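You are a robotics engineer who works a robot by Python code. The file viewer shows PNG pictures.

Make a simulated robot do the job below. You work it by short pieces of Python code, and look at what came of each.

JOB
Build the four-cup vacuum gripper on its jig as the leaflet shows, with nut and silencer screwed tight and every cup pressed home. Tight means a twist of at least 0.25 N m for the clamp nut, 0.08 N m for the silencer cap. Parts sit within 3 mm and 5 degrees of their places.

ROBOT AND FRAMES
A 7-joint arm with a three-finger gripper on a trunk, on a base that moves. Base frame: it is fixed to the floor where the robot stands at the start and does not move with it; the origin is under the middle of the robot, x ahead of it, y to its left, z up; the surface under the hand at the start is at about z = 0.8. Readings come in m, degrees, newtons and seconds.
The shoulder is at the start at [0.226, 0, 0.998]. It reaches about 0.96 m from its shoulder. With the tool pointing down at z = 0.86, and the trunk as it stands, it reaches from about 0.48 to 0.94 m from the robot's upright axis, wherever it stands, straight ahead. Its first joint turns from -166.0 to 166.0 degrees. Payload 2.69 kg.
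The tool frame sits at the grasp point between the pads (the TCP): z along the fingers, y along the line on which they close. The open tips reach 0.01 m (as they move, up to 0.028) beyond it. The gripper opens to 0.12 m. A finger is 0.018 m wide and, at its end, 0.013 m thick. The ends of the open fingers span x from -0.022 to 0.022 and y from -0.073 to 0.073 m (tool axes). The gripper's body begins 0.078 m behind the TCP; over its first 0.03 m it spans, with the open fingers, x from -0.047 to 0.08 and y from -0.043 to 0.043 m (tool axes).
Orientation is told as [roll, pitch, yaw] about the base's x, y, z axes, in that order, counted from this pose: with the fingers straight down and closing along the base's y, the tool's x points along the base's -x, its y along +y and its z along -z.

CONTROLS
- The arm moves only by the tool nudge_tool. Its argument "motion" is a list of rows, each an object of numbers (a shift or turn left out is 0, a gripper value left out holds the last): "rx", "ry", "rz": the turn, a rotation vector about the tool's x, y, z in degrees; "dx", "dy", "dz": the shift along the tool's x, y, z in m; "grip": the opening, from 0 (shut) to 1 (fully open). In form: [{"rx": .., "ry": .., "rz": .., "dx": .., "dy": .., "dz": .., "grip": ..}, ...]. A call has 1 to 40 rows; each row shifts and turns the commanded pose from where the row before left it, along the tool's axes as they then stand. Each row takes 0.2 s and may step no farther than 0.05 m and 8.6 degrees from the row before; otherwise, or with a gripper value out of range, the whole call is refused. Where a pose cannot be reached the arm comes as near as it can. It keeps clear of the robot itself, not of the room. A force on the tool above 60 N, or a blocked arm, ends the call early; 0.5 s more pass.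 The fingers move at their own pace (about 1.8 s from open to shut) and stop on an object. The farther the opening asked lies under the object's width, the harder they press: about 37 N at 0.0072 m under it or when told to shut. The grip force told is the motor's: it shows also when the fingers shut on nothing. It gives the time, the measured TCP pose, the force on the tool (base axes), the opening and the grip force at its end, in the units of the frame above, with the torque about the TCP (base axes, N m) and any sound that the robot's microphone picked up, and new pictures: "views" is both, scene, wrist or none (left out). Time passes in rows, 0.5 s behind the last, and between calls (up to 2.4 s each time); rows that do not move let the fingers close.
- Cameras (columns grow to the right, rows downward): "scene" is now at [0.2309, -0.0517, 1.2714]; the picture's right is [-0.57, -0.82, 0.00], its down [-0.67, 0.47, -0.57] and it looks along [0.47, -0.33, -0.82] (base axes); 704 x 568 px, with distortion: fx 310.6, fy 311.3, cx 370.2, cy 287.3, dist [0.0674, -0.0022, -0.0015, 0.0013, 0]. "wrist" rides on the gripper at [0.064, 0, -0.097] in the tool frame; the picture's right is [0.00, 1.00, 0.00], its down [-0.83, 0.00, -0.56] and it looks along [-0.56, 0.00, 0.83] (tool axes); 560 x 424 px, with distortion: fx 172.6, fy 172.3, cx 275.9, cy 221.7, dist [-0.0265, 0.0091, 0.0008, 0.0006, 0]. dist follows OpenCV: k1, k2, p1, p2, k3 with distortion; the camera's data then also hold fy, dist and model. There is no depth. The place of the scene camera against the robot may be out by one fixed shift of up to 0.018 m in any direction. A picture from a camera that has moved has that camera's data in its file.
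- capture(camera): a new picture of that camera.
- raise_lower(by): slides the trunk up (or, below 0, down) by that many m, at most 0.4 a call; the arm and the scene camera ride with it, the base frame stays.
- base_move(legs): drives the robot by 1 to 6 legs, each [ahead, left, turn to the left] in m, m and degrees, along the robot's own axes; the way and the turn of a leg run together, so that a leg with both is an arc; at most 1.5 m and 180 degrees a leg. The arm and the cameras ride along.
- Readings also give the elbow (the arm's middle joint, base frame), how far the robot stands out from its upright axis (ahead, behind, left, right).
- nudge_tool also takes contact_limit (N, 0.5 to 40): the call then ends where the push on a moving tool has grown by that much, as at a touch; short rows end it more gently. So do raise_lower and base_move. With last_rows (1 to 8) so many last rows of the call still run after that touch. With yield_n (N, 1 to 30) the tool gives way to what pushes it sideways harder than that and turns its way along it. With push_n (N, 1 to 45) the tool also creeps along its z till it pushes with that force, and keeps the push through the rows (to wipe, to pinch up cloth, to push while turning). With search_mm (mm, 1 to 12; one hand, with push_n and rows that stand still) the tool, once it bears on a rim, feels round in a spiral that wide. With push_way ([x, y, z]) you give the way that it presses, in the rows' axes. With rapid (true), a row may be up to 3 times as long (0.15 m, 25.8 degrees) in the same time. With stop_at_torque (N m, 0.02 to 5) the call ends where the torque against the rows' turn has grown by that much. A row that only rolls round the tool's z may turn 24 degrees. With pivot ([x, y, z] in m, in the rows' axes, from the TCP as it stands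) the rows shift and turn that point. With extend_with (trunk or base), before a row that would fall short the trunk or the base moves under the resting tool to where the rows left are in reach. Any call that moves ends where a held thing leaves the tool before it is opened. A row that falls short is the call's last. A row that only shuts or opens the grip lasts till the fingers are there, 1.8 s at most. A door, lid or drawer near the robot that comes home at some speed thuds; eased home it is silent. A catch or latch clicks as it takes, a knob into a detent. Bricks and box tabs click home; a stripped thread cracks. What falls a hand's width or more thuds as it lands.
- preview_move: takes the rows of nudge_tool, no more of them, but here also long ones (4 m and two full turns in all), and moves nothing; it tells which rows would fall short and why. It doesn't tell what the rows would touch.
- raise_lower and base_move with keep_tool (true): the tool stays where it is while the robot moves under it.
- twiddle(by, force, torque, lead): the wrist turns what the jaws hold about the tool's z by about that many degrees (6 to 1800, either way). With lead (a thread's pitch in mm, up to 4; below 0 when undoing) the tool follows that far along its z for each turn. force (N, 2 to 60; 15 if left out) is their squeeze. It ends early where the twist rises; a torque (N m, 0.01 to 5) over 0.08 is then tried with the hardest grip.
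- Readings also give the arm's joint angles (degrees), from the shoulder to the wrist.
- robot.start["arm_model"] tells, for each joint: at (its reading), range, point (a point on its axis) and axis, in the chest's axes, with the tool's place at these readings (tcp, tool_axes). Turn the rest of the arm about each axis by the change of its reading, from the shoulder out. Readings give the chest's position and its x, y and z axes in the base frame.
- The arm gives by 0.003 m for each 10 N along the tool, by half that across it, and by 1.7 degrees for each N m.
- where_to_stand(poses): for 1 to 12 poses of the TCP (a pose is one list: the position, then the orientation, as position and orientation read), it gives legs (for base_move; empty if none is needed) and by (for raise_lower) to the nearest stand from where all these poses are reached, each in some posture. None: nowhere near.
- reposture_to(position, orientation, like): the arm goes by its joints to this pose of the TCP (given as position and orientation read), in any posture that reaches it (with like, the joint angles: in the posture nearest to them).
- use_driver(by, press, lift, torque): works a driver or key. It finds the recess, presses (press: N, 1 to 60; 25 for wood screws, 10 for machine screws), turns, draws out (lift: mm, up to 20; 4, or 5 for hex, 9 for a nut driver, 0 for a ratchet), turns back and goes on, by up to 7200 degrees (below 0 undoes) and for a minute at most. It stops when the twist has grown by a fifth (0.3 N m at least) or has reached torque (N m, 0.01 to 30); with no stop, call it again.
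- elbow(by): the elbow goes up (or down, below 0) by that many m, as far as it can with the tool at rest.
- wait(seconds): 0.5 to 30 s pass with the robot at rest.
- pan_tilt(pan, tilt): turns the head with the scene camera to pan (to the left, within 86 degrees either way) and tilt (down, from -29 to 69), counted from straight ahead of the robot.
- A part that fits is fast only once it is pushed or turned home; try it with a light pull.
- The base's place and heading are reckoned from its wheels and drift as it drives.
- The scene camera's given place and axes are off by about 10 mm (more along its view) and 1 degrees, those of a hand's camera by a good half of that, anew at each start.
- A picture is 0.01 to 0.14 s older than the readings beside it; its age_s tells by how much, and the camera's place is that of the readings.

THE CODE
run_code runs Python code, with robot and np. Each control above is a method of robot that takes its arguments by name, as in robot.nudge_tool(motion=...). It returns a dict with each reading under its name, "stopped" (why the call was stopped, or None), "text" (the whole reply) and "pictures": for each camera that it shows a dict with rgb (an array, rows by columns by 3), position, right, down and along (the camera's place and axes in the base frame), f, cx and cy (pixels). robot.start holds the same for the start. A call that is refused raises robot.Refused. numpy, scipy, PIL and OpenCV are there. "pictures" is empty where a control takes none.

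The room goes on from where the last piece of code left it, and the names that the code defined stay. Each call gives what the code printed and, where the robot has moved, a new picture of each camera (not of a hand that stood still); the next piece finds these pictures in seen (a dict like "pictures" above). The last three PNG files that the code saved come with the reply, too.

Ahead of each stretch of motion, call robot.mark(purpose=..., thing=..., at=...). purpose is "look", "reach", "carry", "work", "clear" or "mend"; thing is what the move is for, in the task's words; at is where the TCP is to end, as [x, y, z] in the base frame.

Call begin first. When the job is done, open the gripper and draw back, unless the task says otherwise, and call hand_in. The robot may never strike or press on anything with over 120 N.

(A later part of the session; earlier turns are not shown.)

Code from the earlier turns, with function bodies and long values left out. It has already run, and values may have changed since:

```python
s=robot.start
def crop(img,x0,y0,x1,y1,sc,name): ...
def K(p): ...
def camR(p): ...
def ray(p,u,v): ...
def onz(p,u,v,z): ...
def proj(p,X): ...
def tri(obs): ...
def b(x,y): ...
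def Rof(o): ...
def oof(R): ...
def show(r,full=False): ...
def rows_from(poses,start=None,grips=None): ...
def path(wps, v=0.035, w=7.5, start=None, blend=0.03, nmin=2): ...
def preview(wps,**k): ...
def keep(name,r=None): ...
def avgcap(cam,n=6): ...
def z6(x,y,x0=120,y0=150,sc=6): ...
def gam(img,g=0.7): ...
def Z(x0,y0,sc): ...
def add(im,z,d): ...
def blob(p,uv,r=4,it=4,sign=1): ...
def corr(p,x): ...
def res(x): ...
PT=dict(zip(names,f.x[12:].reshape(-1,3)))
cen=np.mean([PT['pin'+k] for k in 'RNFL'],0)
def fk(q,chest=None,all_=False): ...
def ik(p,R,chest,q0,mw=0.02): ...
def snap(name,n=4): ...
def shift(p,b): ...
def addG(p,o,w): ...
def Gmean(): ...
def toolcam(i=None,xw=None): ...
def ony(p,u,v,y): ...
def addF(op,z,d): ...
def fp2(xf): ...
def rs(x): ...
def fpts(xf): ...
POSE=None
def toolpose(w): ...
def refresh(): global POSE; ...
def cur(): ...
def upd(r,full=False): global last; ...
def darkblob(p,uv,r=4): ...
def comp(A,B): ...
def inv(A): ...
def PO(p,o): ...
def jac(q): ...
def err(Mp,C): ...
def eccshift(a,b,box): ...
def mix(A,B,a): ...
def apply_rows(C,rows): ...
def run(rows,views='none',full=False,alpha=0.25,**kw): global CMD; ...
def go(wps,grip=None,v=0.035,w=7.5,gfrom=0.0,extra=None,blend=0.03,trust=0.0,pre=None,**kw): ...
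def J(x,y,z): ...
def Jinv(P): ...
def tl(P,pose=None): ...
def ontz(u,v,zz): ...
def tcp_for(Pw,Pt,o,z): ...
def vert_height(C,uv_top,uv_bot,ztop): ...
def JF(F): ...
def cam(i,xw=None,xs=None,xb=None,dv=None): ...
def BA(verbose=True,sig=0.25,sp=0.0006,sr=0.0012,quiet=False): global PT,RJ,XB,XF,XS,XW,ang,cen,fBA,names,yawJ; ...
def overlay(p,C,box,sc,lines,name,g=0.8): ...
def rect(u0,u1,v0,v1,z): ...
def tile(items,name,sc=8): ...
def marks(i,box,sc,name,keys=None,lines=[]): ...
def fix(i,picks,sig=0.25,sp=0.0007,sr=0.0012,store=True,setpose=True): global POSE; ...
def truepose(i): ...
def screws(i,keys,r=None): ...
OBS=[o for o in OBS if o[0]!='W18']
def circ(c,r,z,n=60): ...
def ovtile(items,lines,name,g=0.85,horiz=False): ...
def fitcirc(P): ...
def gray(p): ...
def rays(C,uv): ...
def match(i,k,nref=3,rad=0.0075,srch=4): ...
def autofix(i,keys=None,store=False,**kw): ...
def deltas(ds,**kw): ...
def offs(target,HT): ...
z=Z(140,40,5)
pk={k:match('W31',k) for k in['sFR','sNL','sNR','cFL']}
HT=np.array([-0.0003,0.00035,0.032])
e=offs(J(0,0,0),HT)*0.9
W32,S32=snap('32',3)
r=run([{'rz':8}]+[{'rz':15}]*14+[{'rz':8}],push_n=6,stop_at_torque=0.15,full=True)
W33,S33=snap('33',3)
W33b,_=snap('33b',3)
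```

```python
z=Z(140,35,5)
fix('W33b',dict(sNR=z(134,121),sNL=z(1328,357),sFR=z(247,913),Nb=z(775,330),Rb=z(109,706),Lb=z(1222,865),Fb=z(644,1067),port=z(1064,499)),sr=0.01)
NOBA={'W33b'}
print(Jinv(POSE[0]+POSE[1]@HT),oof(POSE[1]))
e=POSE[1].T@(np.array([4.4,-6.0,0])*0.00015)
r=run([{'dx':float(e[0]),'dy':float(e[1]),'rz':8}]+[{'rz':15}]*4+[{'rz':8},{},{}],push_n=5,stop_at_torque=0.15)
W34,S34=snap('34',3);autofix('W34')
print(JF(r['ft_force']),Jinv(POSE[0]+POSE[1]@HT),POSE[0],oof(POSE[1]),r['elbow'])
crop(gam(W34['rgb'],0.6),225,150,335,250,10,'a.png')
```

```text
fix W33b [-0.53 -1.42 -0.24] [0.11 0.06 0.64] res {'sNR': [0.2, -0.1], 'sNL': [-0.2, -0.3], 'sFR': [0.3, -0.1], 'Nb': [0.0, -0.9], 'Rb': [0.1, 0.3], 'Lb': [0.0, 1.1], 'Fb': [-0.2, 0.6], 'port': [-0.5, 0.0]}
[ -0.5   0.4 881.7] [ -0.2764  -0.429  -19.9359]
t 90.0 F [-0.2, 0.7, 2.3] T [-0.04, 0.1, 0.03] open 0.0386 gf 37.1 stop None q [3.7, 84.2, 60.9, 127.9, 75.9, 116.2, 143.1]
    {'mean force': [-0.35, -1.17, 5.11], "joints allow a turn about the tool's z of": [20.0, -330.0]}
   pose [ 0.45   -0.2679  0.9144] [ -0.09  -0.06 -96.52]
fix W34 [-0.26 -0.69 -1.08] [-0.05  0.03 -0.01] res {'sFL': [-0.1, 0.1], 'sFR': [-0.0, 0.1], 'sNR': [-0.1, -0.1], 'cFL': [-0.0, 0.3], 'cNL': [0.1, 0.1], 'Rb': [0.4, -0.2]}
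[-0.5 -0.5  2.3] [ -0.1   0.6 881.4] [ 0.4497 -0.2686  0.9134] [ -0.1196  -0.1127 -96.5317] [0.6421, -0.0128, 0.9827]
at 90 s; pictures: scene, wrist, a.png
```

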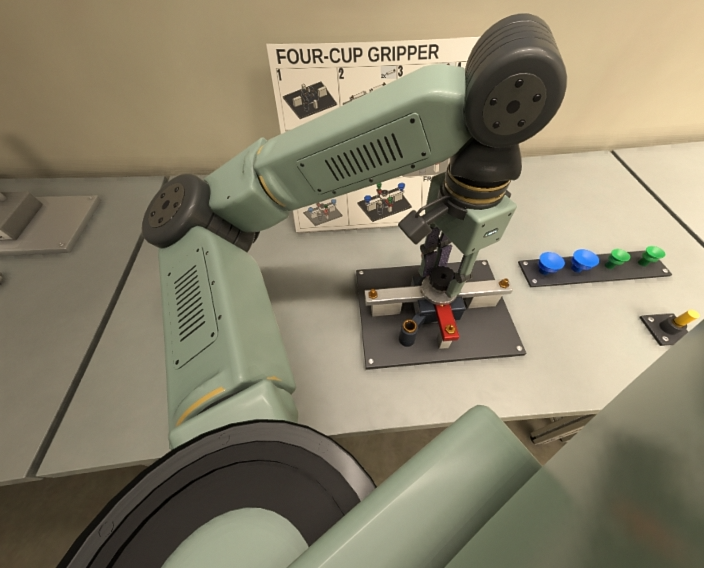

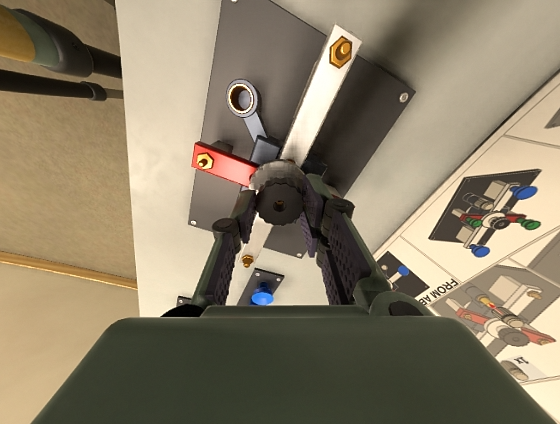

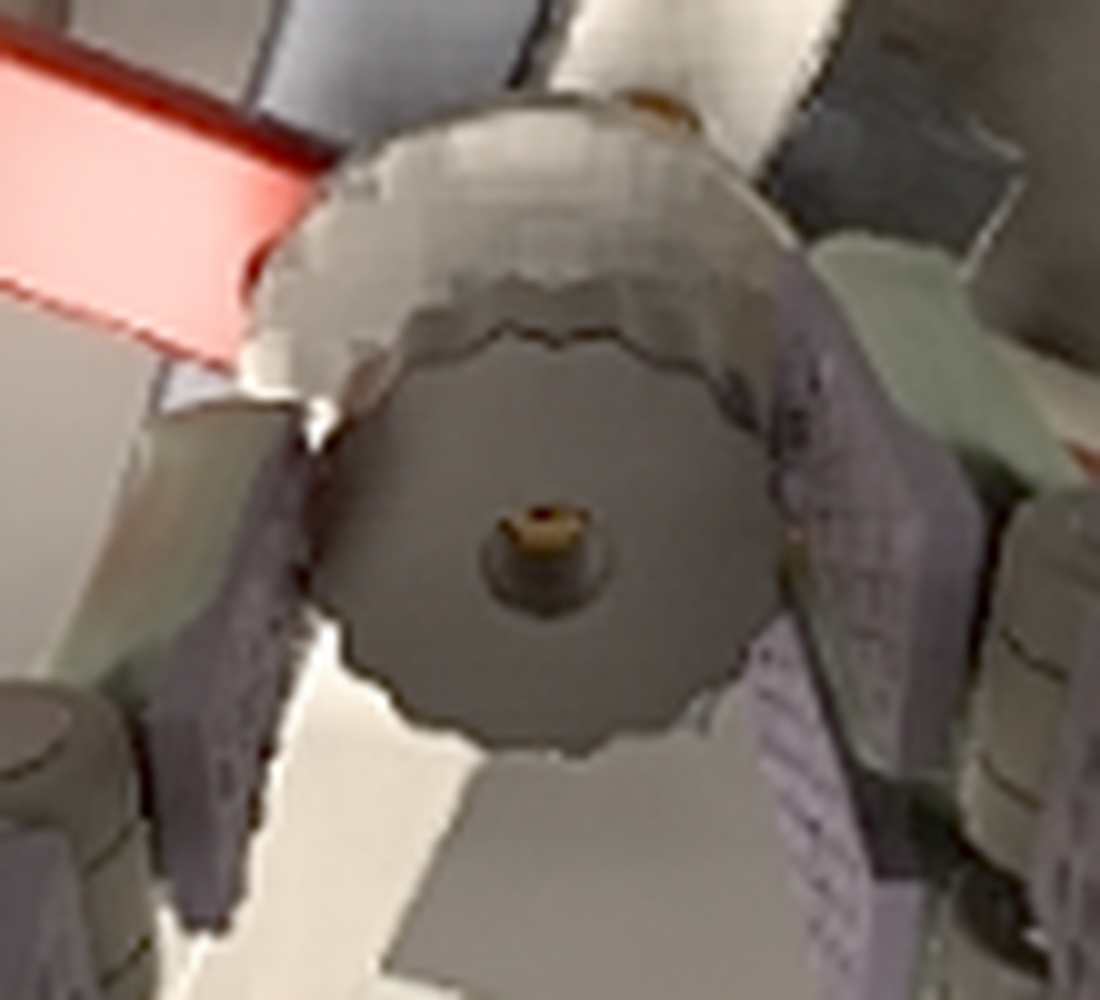

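```python
r=run([{'dz':-0.0012},{'dz':-0.001},{},{},{}])
print(r['mean force'])
```

```text
t 91.1 F [-0.7, -2.2, -2.0] T [-0.06, -0.01, 0.03] open 0.0386 gf 36.9 stop None q [2.0, 87.6, 62.6, 127.8, 74.2, 112.8, 144.2]
    {'mean force': [-1.49, -2.11, -2.81], "joints allow a turn about the tool's z of": [20.0, -330.0]}
   pose [ 0.4491 -0.2693  0.9143] [ -0.19  -0.15 -96.59]
   meas-cmd [-0.86 -1.42 -2.3  -0.08  0.11 -0.07]
[-1.49, -2.11, -2.81]
at 91 s; pictures: scene, wrist
```

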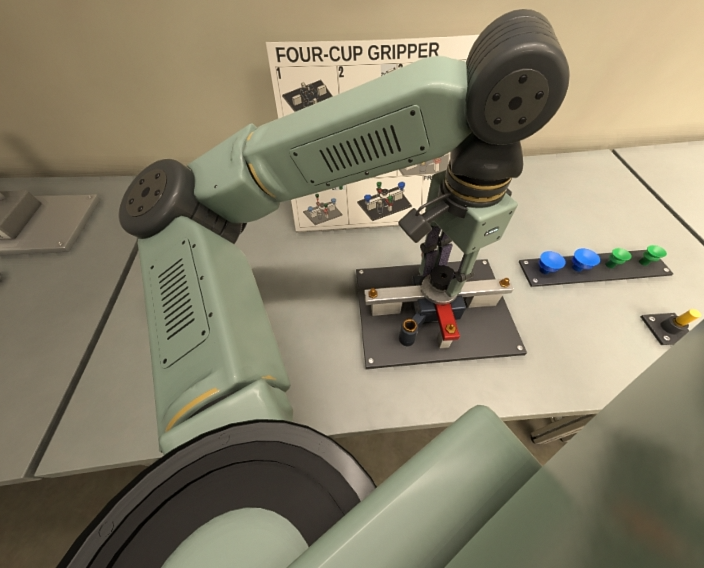

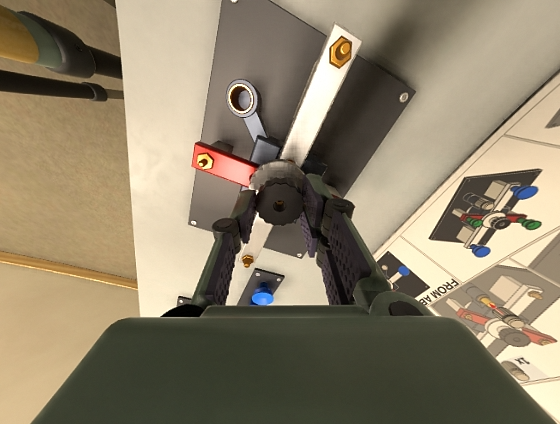

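```python
e=POSE[1].T@(np.array([-1.49,-2.11,0])*0.00012)
r=run([{'dx':float(e[0]),'dy':float(e[1]),'dz':0.0012}])
r=upd(robot.twiddle(by=1800,force=15,torque=0.35,lead=1.5),True);CMD=POSE
W35,S35=snap('35',3);autofix('W35');print(POSE[0],oof(POSE[1]))
crop(gam(W35['rgb'],0.6),215,140,345,260,9,'a.png')
crop(gam(S35['rgb'],0.8),395,240,495,330,10,'b.png')
```

```text
t 91.7 F [-0.3, 0.0, 1.0] T [-0.04, 0.02, 0.03] open 0.0386 gf 36.9 stop None q [1.2, 88.6, 63.8, 128.0, 74.1, 111.2, 144.7]
    {"joints allow a turn about the tool's z of": [20.0, -330.0]}
   pose [ 0.4492 -0.2694  0.9143] [ -0.18  -0.12 -96.55]
   meas-cmd [-0.39 -0.87 -0.56 -0.03  0.06 -0.01]
clock: 159.4
position: [0.4485, -0.2689, 0.9098]
orientation: [-0.3, -0.2, -96.8]
ft_force: [0.3, 0.4, 1.0]
mean force: [0.01, 0.03, 0.05]
ft_torque: [-0.01, 0.02, 0.05]
opening: 0.0574
grip_force: 0.1
joint angles: [-1.5, 93.5, 66.7, 128.3, 72.1, 105.4, 146.7]
elbow: [0.6445, 0.0149, 1.036]
trunk travel left (down, up): [-0.578, 0.035]
robot x, y, heading: [0.058, 0.0404, 0.1]
stands out: [0.654, 0.306, 0.306, 0.359]
chest position: [0.1858, 0.0398, 1.0003]
chest axes: [[1.0, -0.0002, 0.0], [0.0002, 1.0, 0.0], [0.0, 0.0, 1.0]]
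head pan, tilt: [-34.6, 55.0]
fingers rolled: 1080.0
strokes: 7
   pose [ 0.4509 -0.2677  0.9101] [ -0.34  -0.27 -96.71]
fix W35 [-0.8  -0.11 -0.97] [-0.02  0.04  0.01] res {'sFL': [-0.1, -0.0], 'sFR': [-0.1, 0.0], 'cFL': [-0.1, 0.3], 'cNL': [0.1, -0.0], 'Rb': [0.2, -0.1]}
[ 0.4501 -0.2678  0.9091] [ -0.3781  -0.2952 -96.7072]
at 159 s; pictures: scene, wrist, a.png, b.png
```

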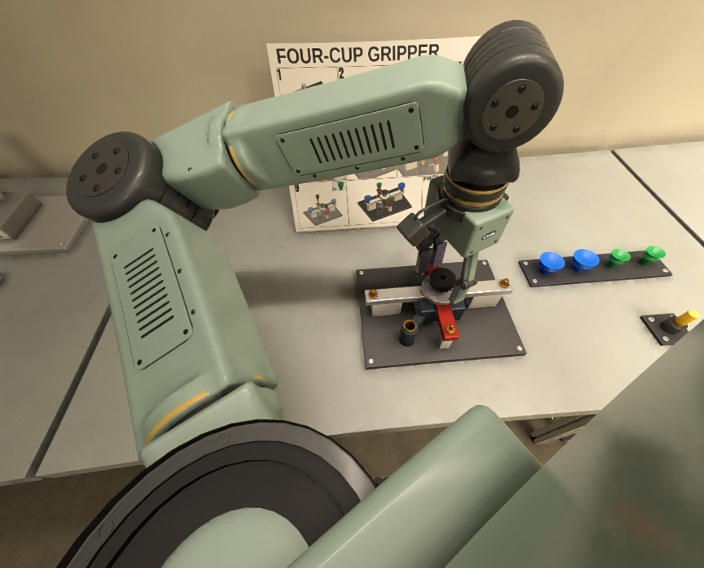

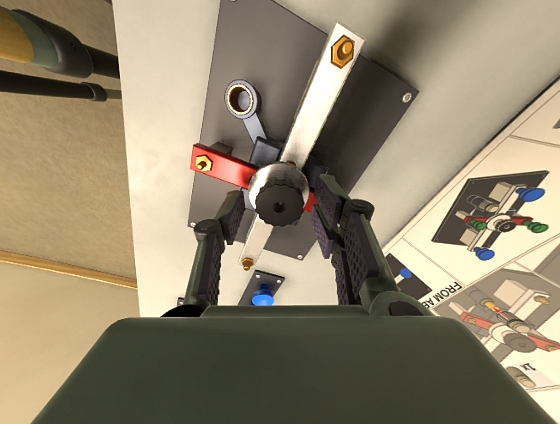

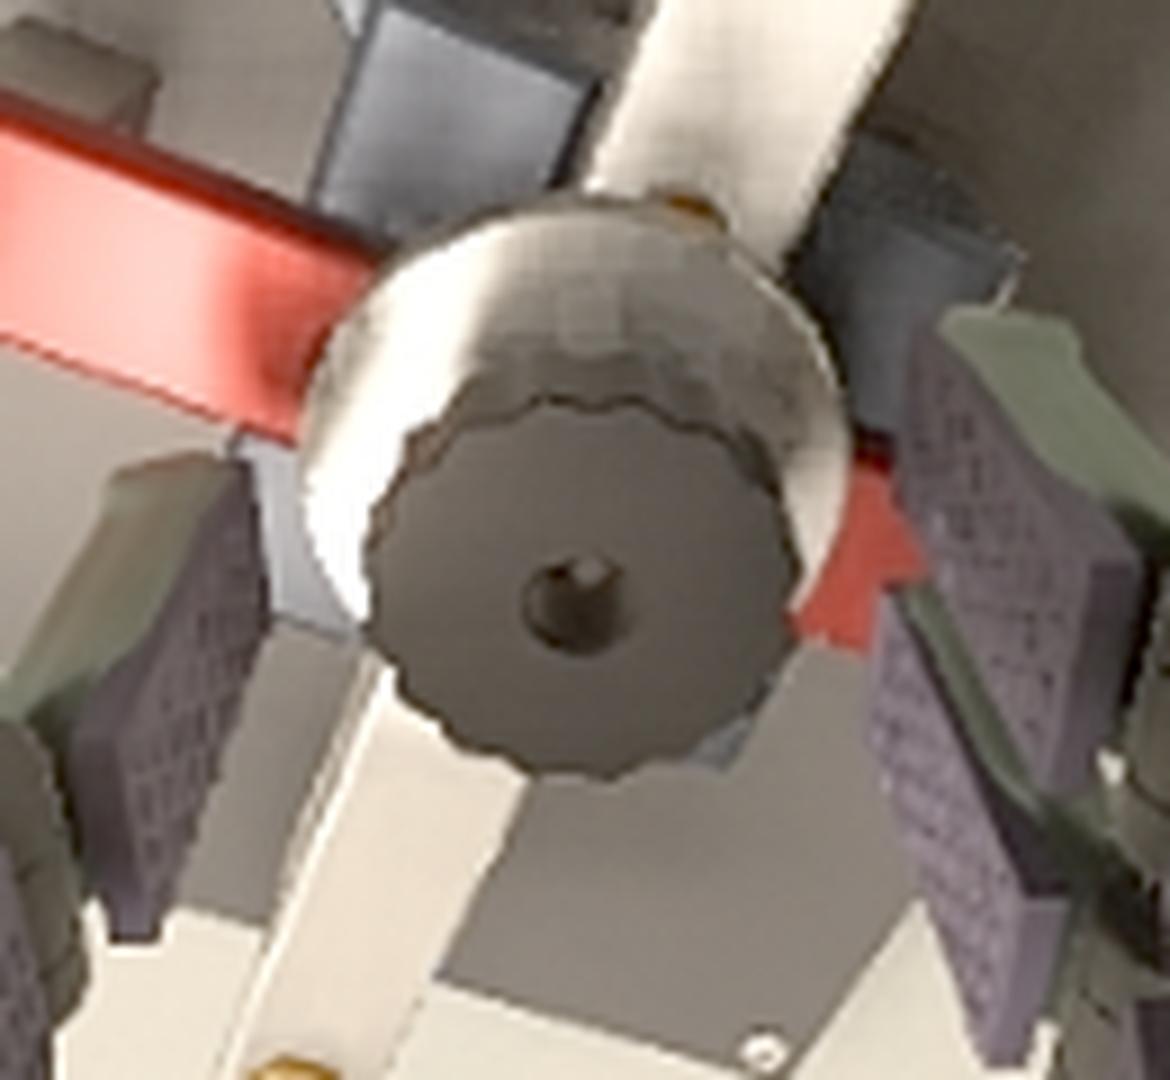

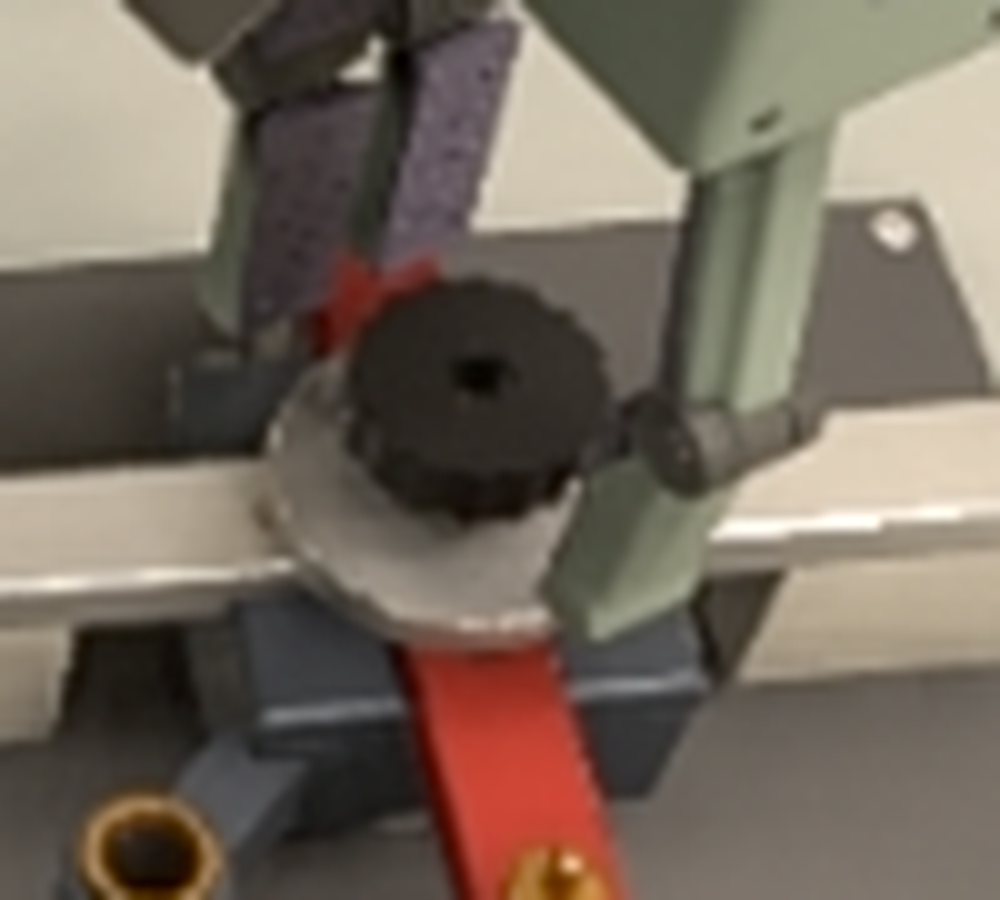

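```python
print(r['stopped'],[k for k in r if k not in s])
def axis_z(i,uv,c):
    zs=np.linspace(0.8,0.95,1501);pr=proj(cam(i),np.c_[np.full(1501,c[0]),np.full(1501,c[1]),zs]);d=np.linalg.norm(pr-uv,axis=1);return zs[d.argmin()],round(d.min(),2)
print(axis_z('W35',Z(215,140,9)(577,607),cen),axis_z('W34',Z(225,150,10)(546,562),cen),axis_z('W32',Z(225,150,10)(546,560),cen))
print(axis_z('S35',Z(395,240,10)(479,373),cen),axis_z('S33',Z(395,240,10)(487,360),cen),'boss',axis_z('S29',Z(395,240,10)(462,447),cen),axis_z('W28',Z(215,135,9)(582,607),cen))
```

```text
None ['mean force', 'fingers rolled', 'strokes']
(np.float64(0.8928), np.float64(0.49)) (np.float64(0.8965), np.float64(0.71)) (np.float64(0.8975), np.float64(0.74))
(np.float64(0.8921), np.float64(0.21)) (np.float64(0.8961), np.float64(0.23)) boss (np.float64(0.8741), np.float64(0.47)) (np.float64(0.8744), np.float64(0.63))
at 159 s; pictures: none, as the robot has not moved
```

```python
r=upd(robot.twiddle(by=1800,force=15,torque=0.35,lead=1.25),True);CMD=POSE
W36,S36=snap('36',3);autofix('W36');print(POSE[0],oof(POSE[1]))
crop(gam(W36['rgb'],0.6),215,140,345,260,9,'a.png')
crop(gam(S36['rgb'],0.8),395,240,495,330,10,'b.png')
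```

```text
clock: 180.8
position: [0.4482, -0.2695, 0.9102]
orientation: [-0.4, 0.2, -21.9]
ft_force: [0.0, 0.8, -0.3]
mean force: [0.0, 0.26, -0.1]
ft_torque: [0.02, 0.0, 0.02]
opening: 0.0574
grip_force: 0.0
joint angles: [-5.3, 103.5, 71.3, 128.2, 67.7, 95.4, 75.6]
elbow: [0.6362, 0.0377, 1.0974]
trunk travel left (down, up): [-0.578, 0.035]
robot x, y, heading: [0.058, 0.0404, 0.1]
stands out: [0.65, 0.306, 0.306, 0.359]
chest position: [0.1858, 0.0398, 1.0003]
chest axes: [[1.0, -0.0002, 0.0], [0.0002, 1.0, 0.0], [0.0, 0.0, 1.0]]
head pan, tilt: [-34.6, 55.0]
fingers rolled: 85.0
strokes: 3
stopped: the twist at the wrist rose to the torque asked for
   pose [ 0.4495 -0.2677  0.9095] [ -0.35   0.28 -21.79]
fix W36 [-0.36 -0.91 -0.14] [ 0.01 -0.05 -0.04] res {'sFR': [0.1, 0.0], 'sNL': [-0.7, -0.1], 'sNR': [0.3, -0.1], 'cFL': [0.0, -0.0], 'cNL': [0.2, -0.0], 'Lb': [0.0, 0.9], 'Rb': [-0.1, 0.1], 'Fb': [-0.3, 0.6], 'Nb': [-0.0, -1.0]}
[ 0.4492 -0.2687  0.9094] [ -0.3229   0.2378 -21.8264]
at 181 s; pictures: scene, wrist, a.png, b.png
```

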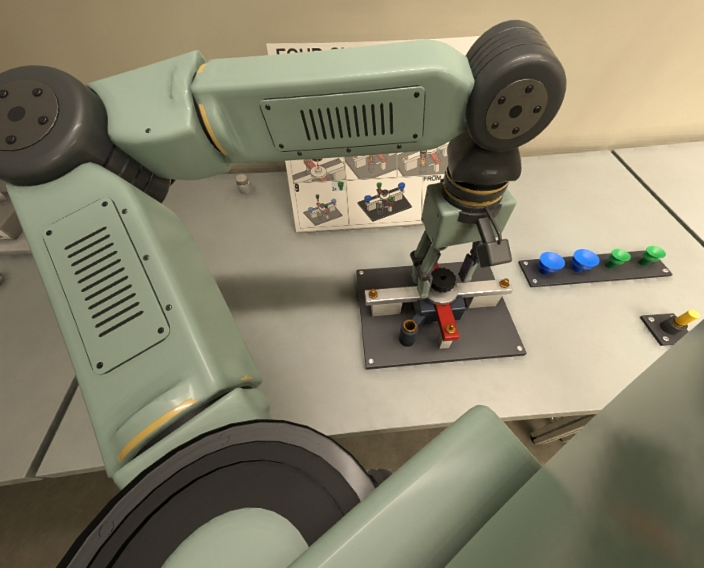

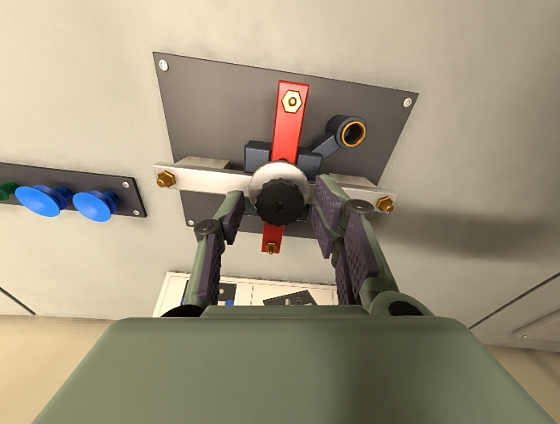

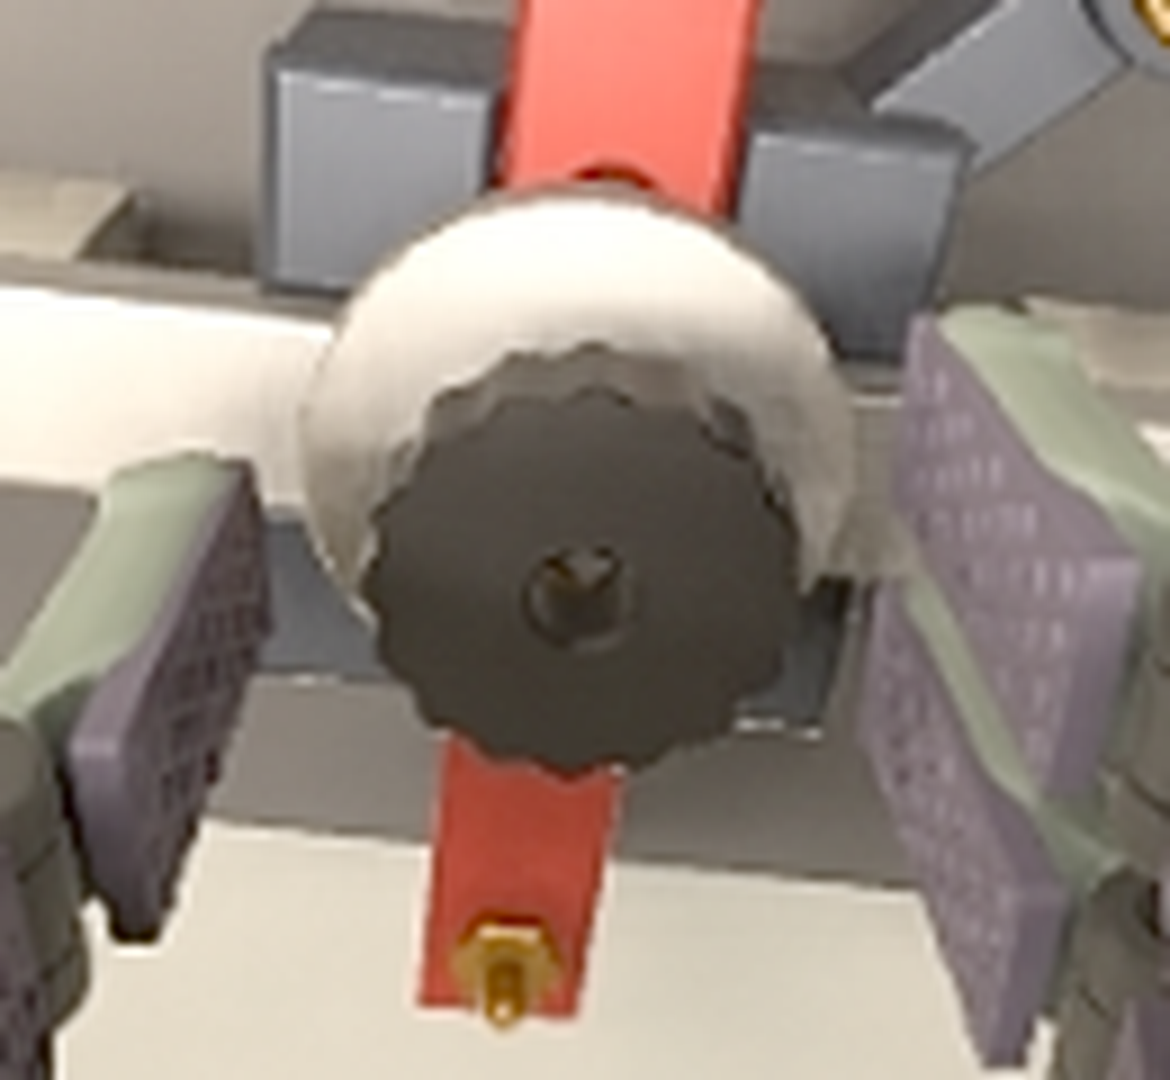

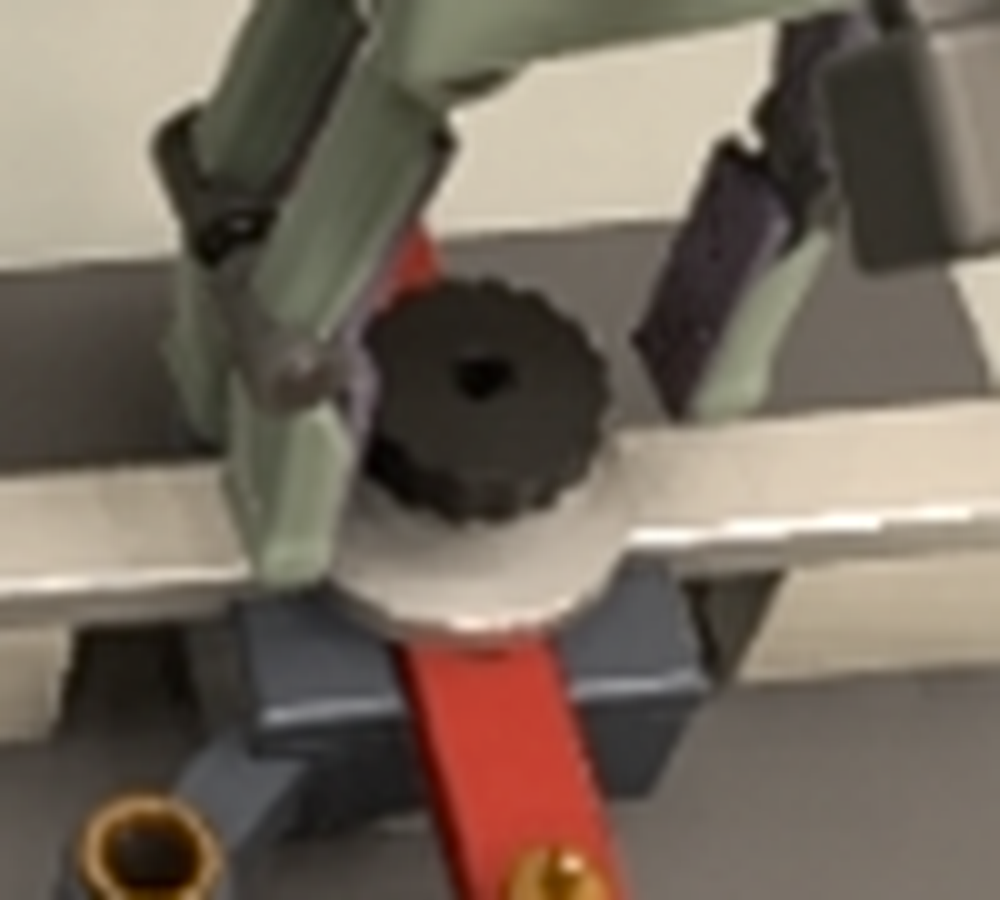

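```python
OBS_keep=[o for o in OBS if o[0] in NOBA];OBS=[o for o in OBS if o[0] not in NOBA]
BA(['port','stud','Lb','Rb','Fb','Nb','b1','b2','g1','g2','ytop','yFL','yNL','yNR'],quiet=True);OBS+=OBS_keep
c=PT['ytop'];ovtile([('W18',(465,235,555,290),12),('S1',(585,285,650,335),12)],[(circ(c,.007,.848),'red'),(circ(c,.007,.822),'cyan'),(circ(c,.012,.822),'cyan'),(circ(c,.012,.804),'lime')],'a.png')
c=PT['port'];ovtile([('W2',(280,48,325,98),12),('W33b',(320,108,372,156),12),('W11',(315,155,365,208),12)],[(circ(c,.0075,.8535),'red'),(circ(c,.010,.8535),'red'),(circ(c,.0125,.848),'cyan'),(circ(c,.0075,.828),'lime')],'b.png',0.7,True)
```

```text
XW [-0.8033  2.0303 -6.9718] [ 0.0368 -0.2459  0.4186] sd [0.1365 0.3327 0.5748] [0.0465 0.0466 0.0498] 
XS [ 8.8013 10.6251  8.4811] [ 0.3757  0.5628 -0.137 ] XB [ 0.3748  0.245  -0.4834] 
XF [ 9.7392 27.9798 45.9241  8.6621  8.4666 13.0291 -0.0246] frms 0.530559470493805 cam in tool [  65.2291   -2.1407 -103.7517]
[ 0.4495 -0.2688  0.8547] -118.97824018754723
Fb [ 0.5111 -0.3033  0.8715] [  0.4  70.6 871.5]
Lb [ 0.5006 -0.1782  0.8718] [-104.     0.8  871.8]
Nb [ 0.3877 -0.2347  0.8697] [  0.1 -70.6 869.7]
Rb [ 0.3994 -0.3597  0.8713] [103.8   0.2 871.3]
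b1 [ 0.3953 -0.4923  0.8328] [221.8  60.9 832.8]
b2 [ 0.366 -0.543  0.834] [280.3  59.8 834. ]
g1 [ 0.3368 -0.5957  0.8336] [340.6  59.8 833.6]
g2 [ 0.308  -0.6481  0.8338] [400.4  60.  833.8]
port [ 0.4281 -0.194   0.8531] [-55.  -54.9 853.1]
stud [ 0.4496 -0.2688  0.8818] [ -0.    0.1 881.8]
yFL [ 0.2368 -0.5427  0.8047] [342.7 -53.4 804.7]
yNL [ 0.2072 -0.5263  0.8048] [342.6 -87.2 804.8]
yNR [ 0.1907 -0.5561  0.8048] [376.7 -87.3 804.8]
ytop [ 0.2135 -0.5501  0.8478] [360.4 -70.2 847.8]
at 181 s; pictures: a.png, b.png
```

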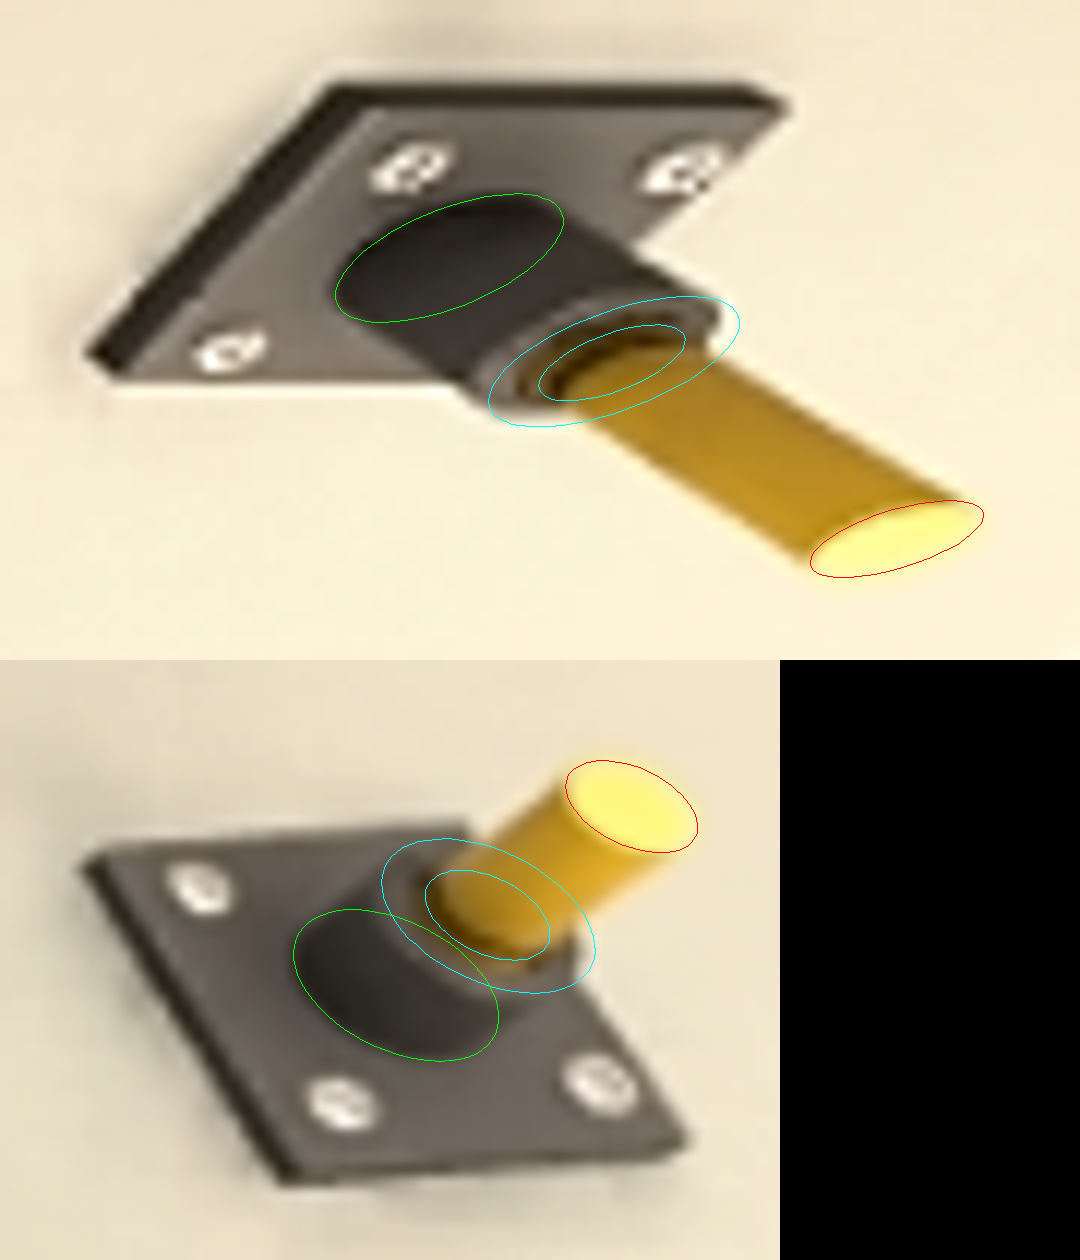

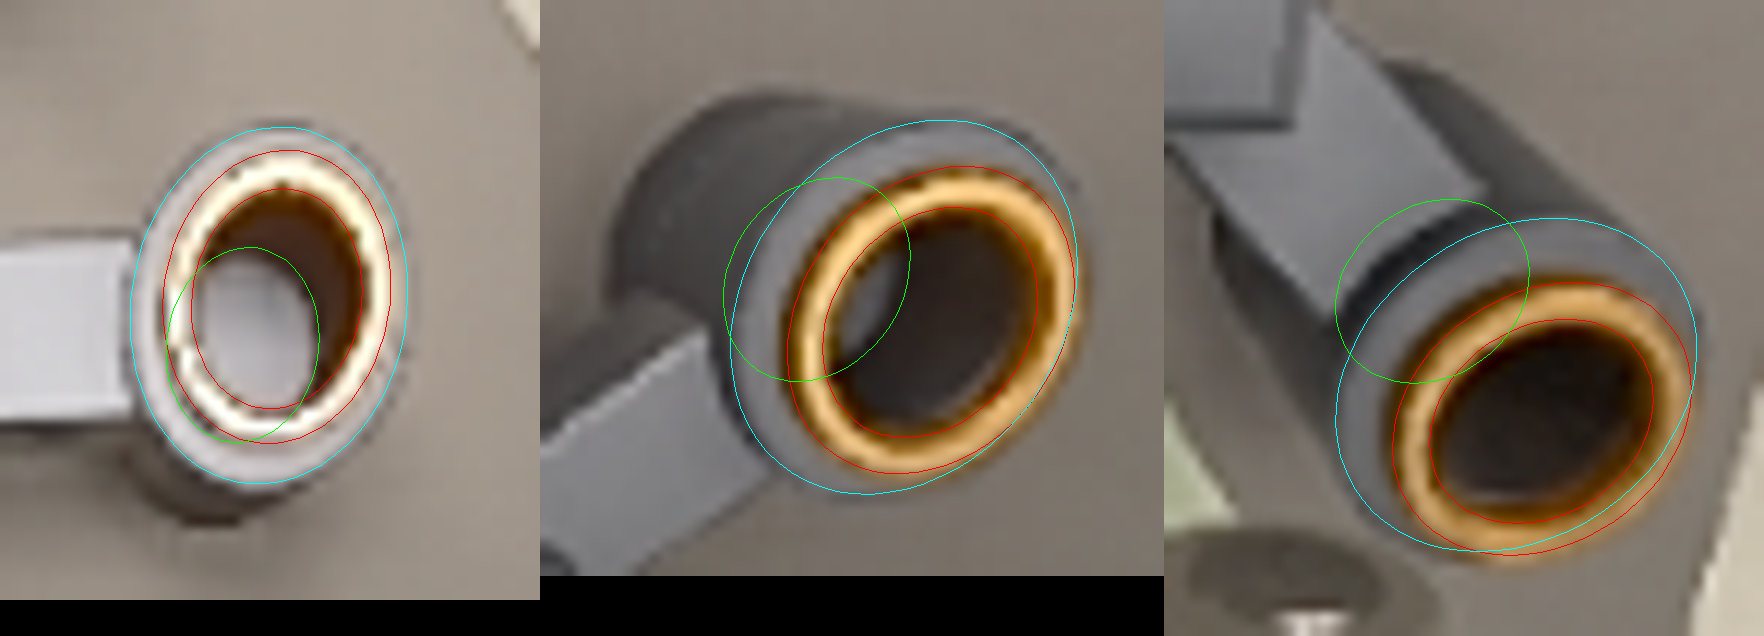

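```python
g=PT['ytop'];yw=20;refresh();autofix('W36');CMD=POSE;p0=CMD[0]
wp=[([p0[0],p0[1],0.94],-21.8),(J(90,-20,0.95),-10),(J(320,-65,0.92),15),([g[0],g[1],0.886],yw)]
pr=preview(wp,v=0.04,blend=0.02)
if 'every row is in reach' in pr['text']:
    robot.mark(purpose='reach',thing='yellow silencer element',at=[float(g[0]),float(g[1]),0.866])
    r=go(wp,v=0.04,blend=0.02,extra=[{}],grip=0.25,gfrom=0.3)
    W37,S37=snap('37',3);autofix('W37')
    c=PT['ytop'];ovtile([('W37',(215,120,345,250),9)],[(circ(c,.007,.848),'red'),(circ(c,.012,.820),'cyan')],'a.png',0.8)
```

```text
fix W36 [-0.35 -0.94 -0.21] [ 0.02 -0.06 -0.04] res {'sFR': [0.2, 0.1], 'sNL': [-0.5, -0.0], 'sNR': [0.3, -0.2], 'cFL': [0.1, -0.0], 'cNL': [0.1, 0.0], 'Lb': [-0.0, 1.1], 'Rb': [-0.1, -0.0], 'Fb': [-0.3, 0.7], 'Nb': [-0.0, -0.6]}
every row is in reach
t 183.8 F [-0.3, -1.2, -1.0] T [-0.01, -0.06, -0.04] open 0.0295 gf 0.0 stop None q [57.8, 106.4, 91.9, 76.9, 73.6, 92.0, 25.5]
    {"joints allow a turn about the tool's z of": [140.0, -200.0]}
   pose [ 0.2131 -0.5498  0.8858] [ 0.04 -0.06 19.88]
   meas-cmd [-0.37  0.26 -0.16  0.06 -0.04 -0.12]
autofix: too few []
at 184 s; pictures: scene, wrist, a.png
```

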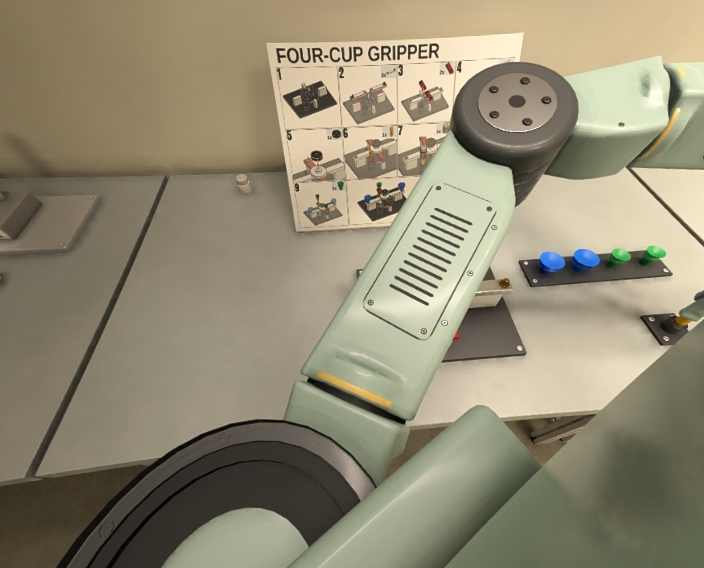

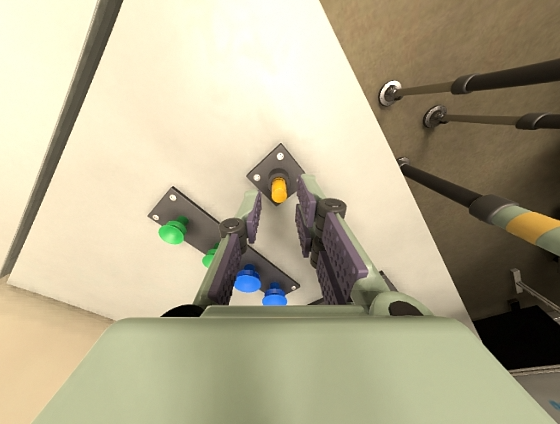

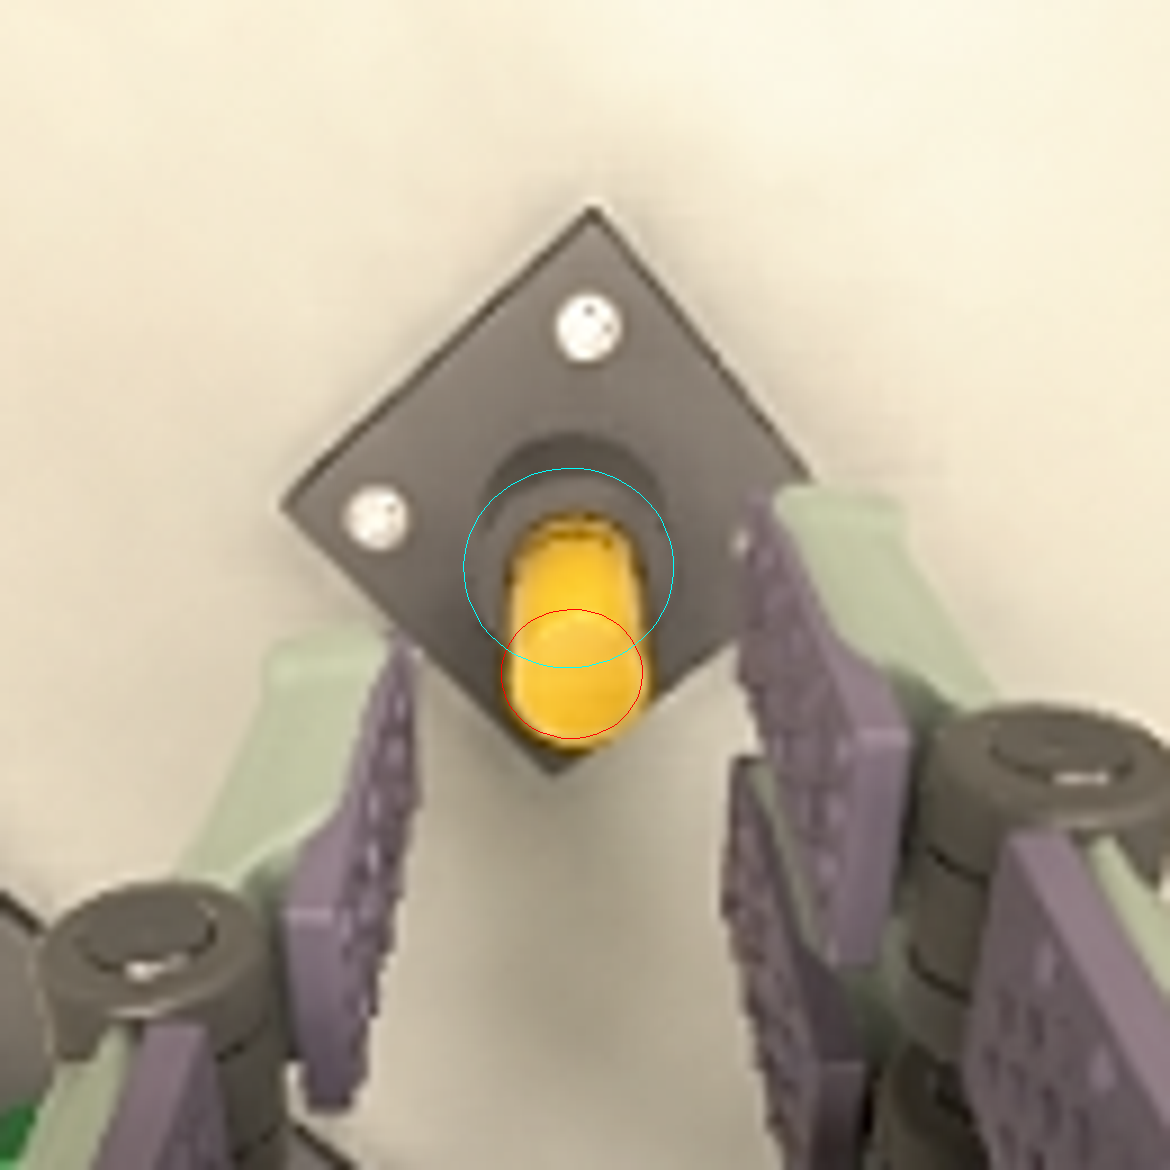

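```python
z=Z(215,120,9)
add('W37',z,dict(yNR=(588,327),yFR=(378,518),ytop=(578,682)));add('W18',Z(415,140,8),dict(yFR=(855,873)))
g=onz(cam('W37'),*z(578,682),0.848);print(tl(g))
e=offs(g,np.array([0,0.0006,0.038]))
r=deltas([e+[0,0,-0.005]]+[[0,0,-0.006]]*2+[[0,0,-0.003]],contact_limit=5)
if not r['stopped']: r=run([{'grip':0.07},{}])
W38,S38=snap('38',3)
crop(gam(W38['rgb'],0.8),235,140,325,240,11,'a.png')
crop(gam(W37['rgb'],0.9),140,175,310,310,7,'b.png')
```

```text
[-0.0009  0.0002  0.0378]
t 185.2 F [0.6, 0.3, -0.4] T [0.02, -0.02, 0.01] open 0.0295 gf 0.1 stop None q [57.2, 104.9, 93.0, 78.2, 74.8, 90.2, 25.1]
    {"joints allow a turn about the tool's z of": [140.0, -200.0]}
   pose [ 0.2148 -0.5491  0.8668] [-0.14 -0.1  19.82]
   meas-cmd [ 0.42  0.89  0.81 -0.11 -0.13 -0.15]
t 186.1 F [-1.2, 0.2, 0.2] T [0.03, 0.02, 0.03] open 0.0128 gf 17.6 stop None q [57.3, 104.9, 93.0, 78.1, 74.8, 90.2, 25.2]
    {'mean force': [-0.1, 0.45, 0.22], "joints allow a turn about the tool's z of": [140.0, -200.0]}
   pose [ 0.2149 -0.5493  0.867 ] [-0.08 -0.09 19.81]
   meas-cmd [ 0.37  0.54  0.8  -0.04 -0.07 -0.12]
at 186 s; pictures: scene, wrist, a.png, b.png
```

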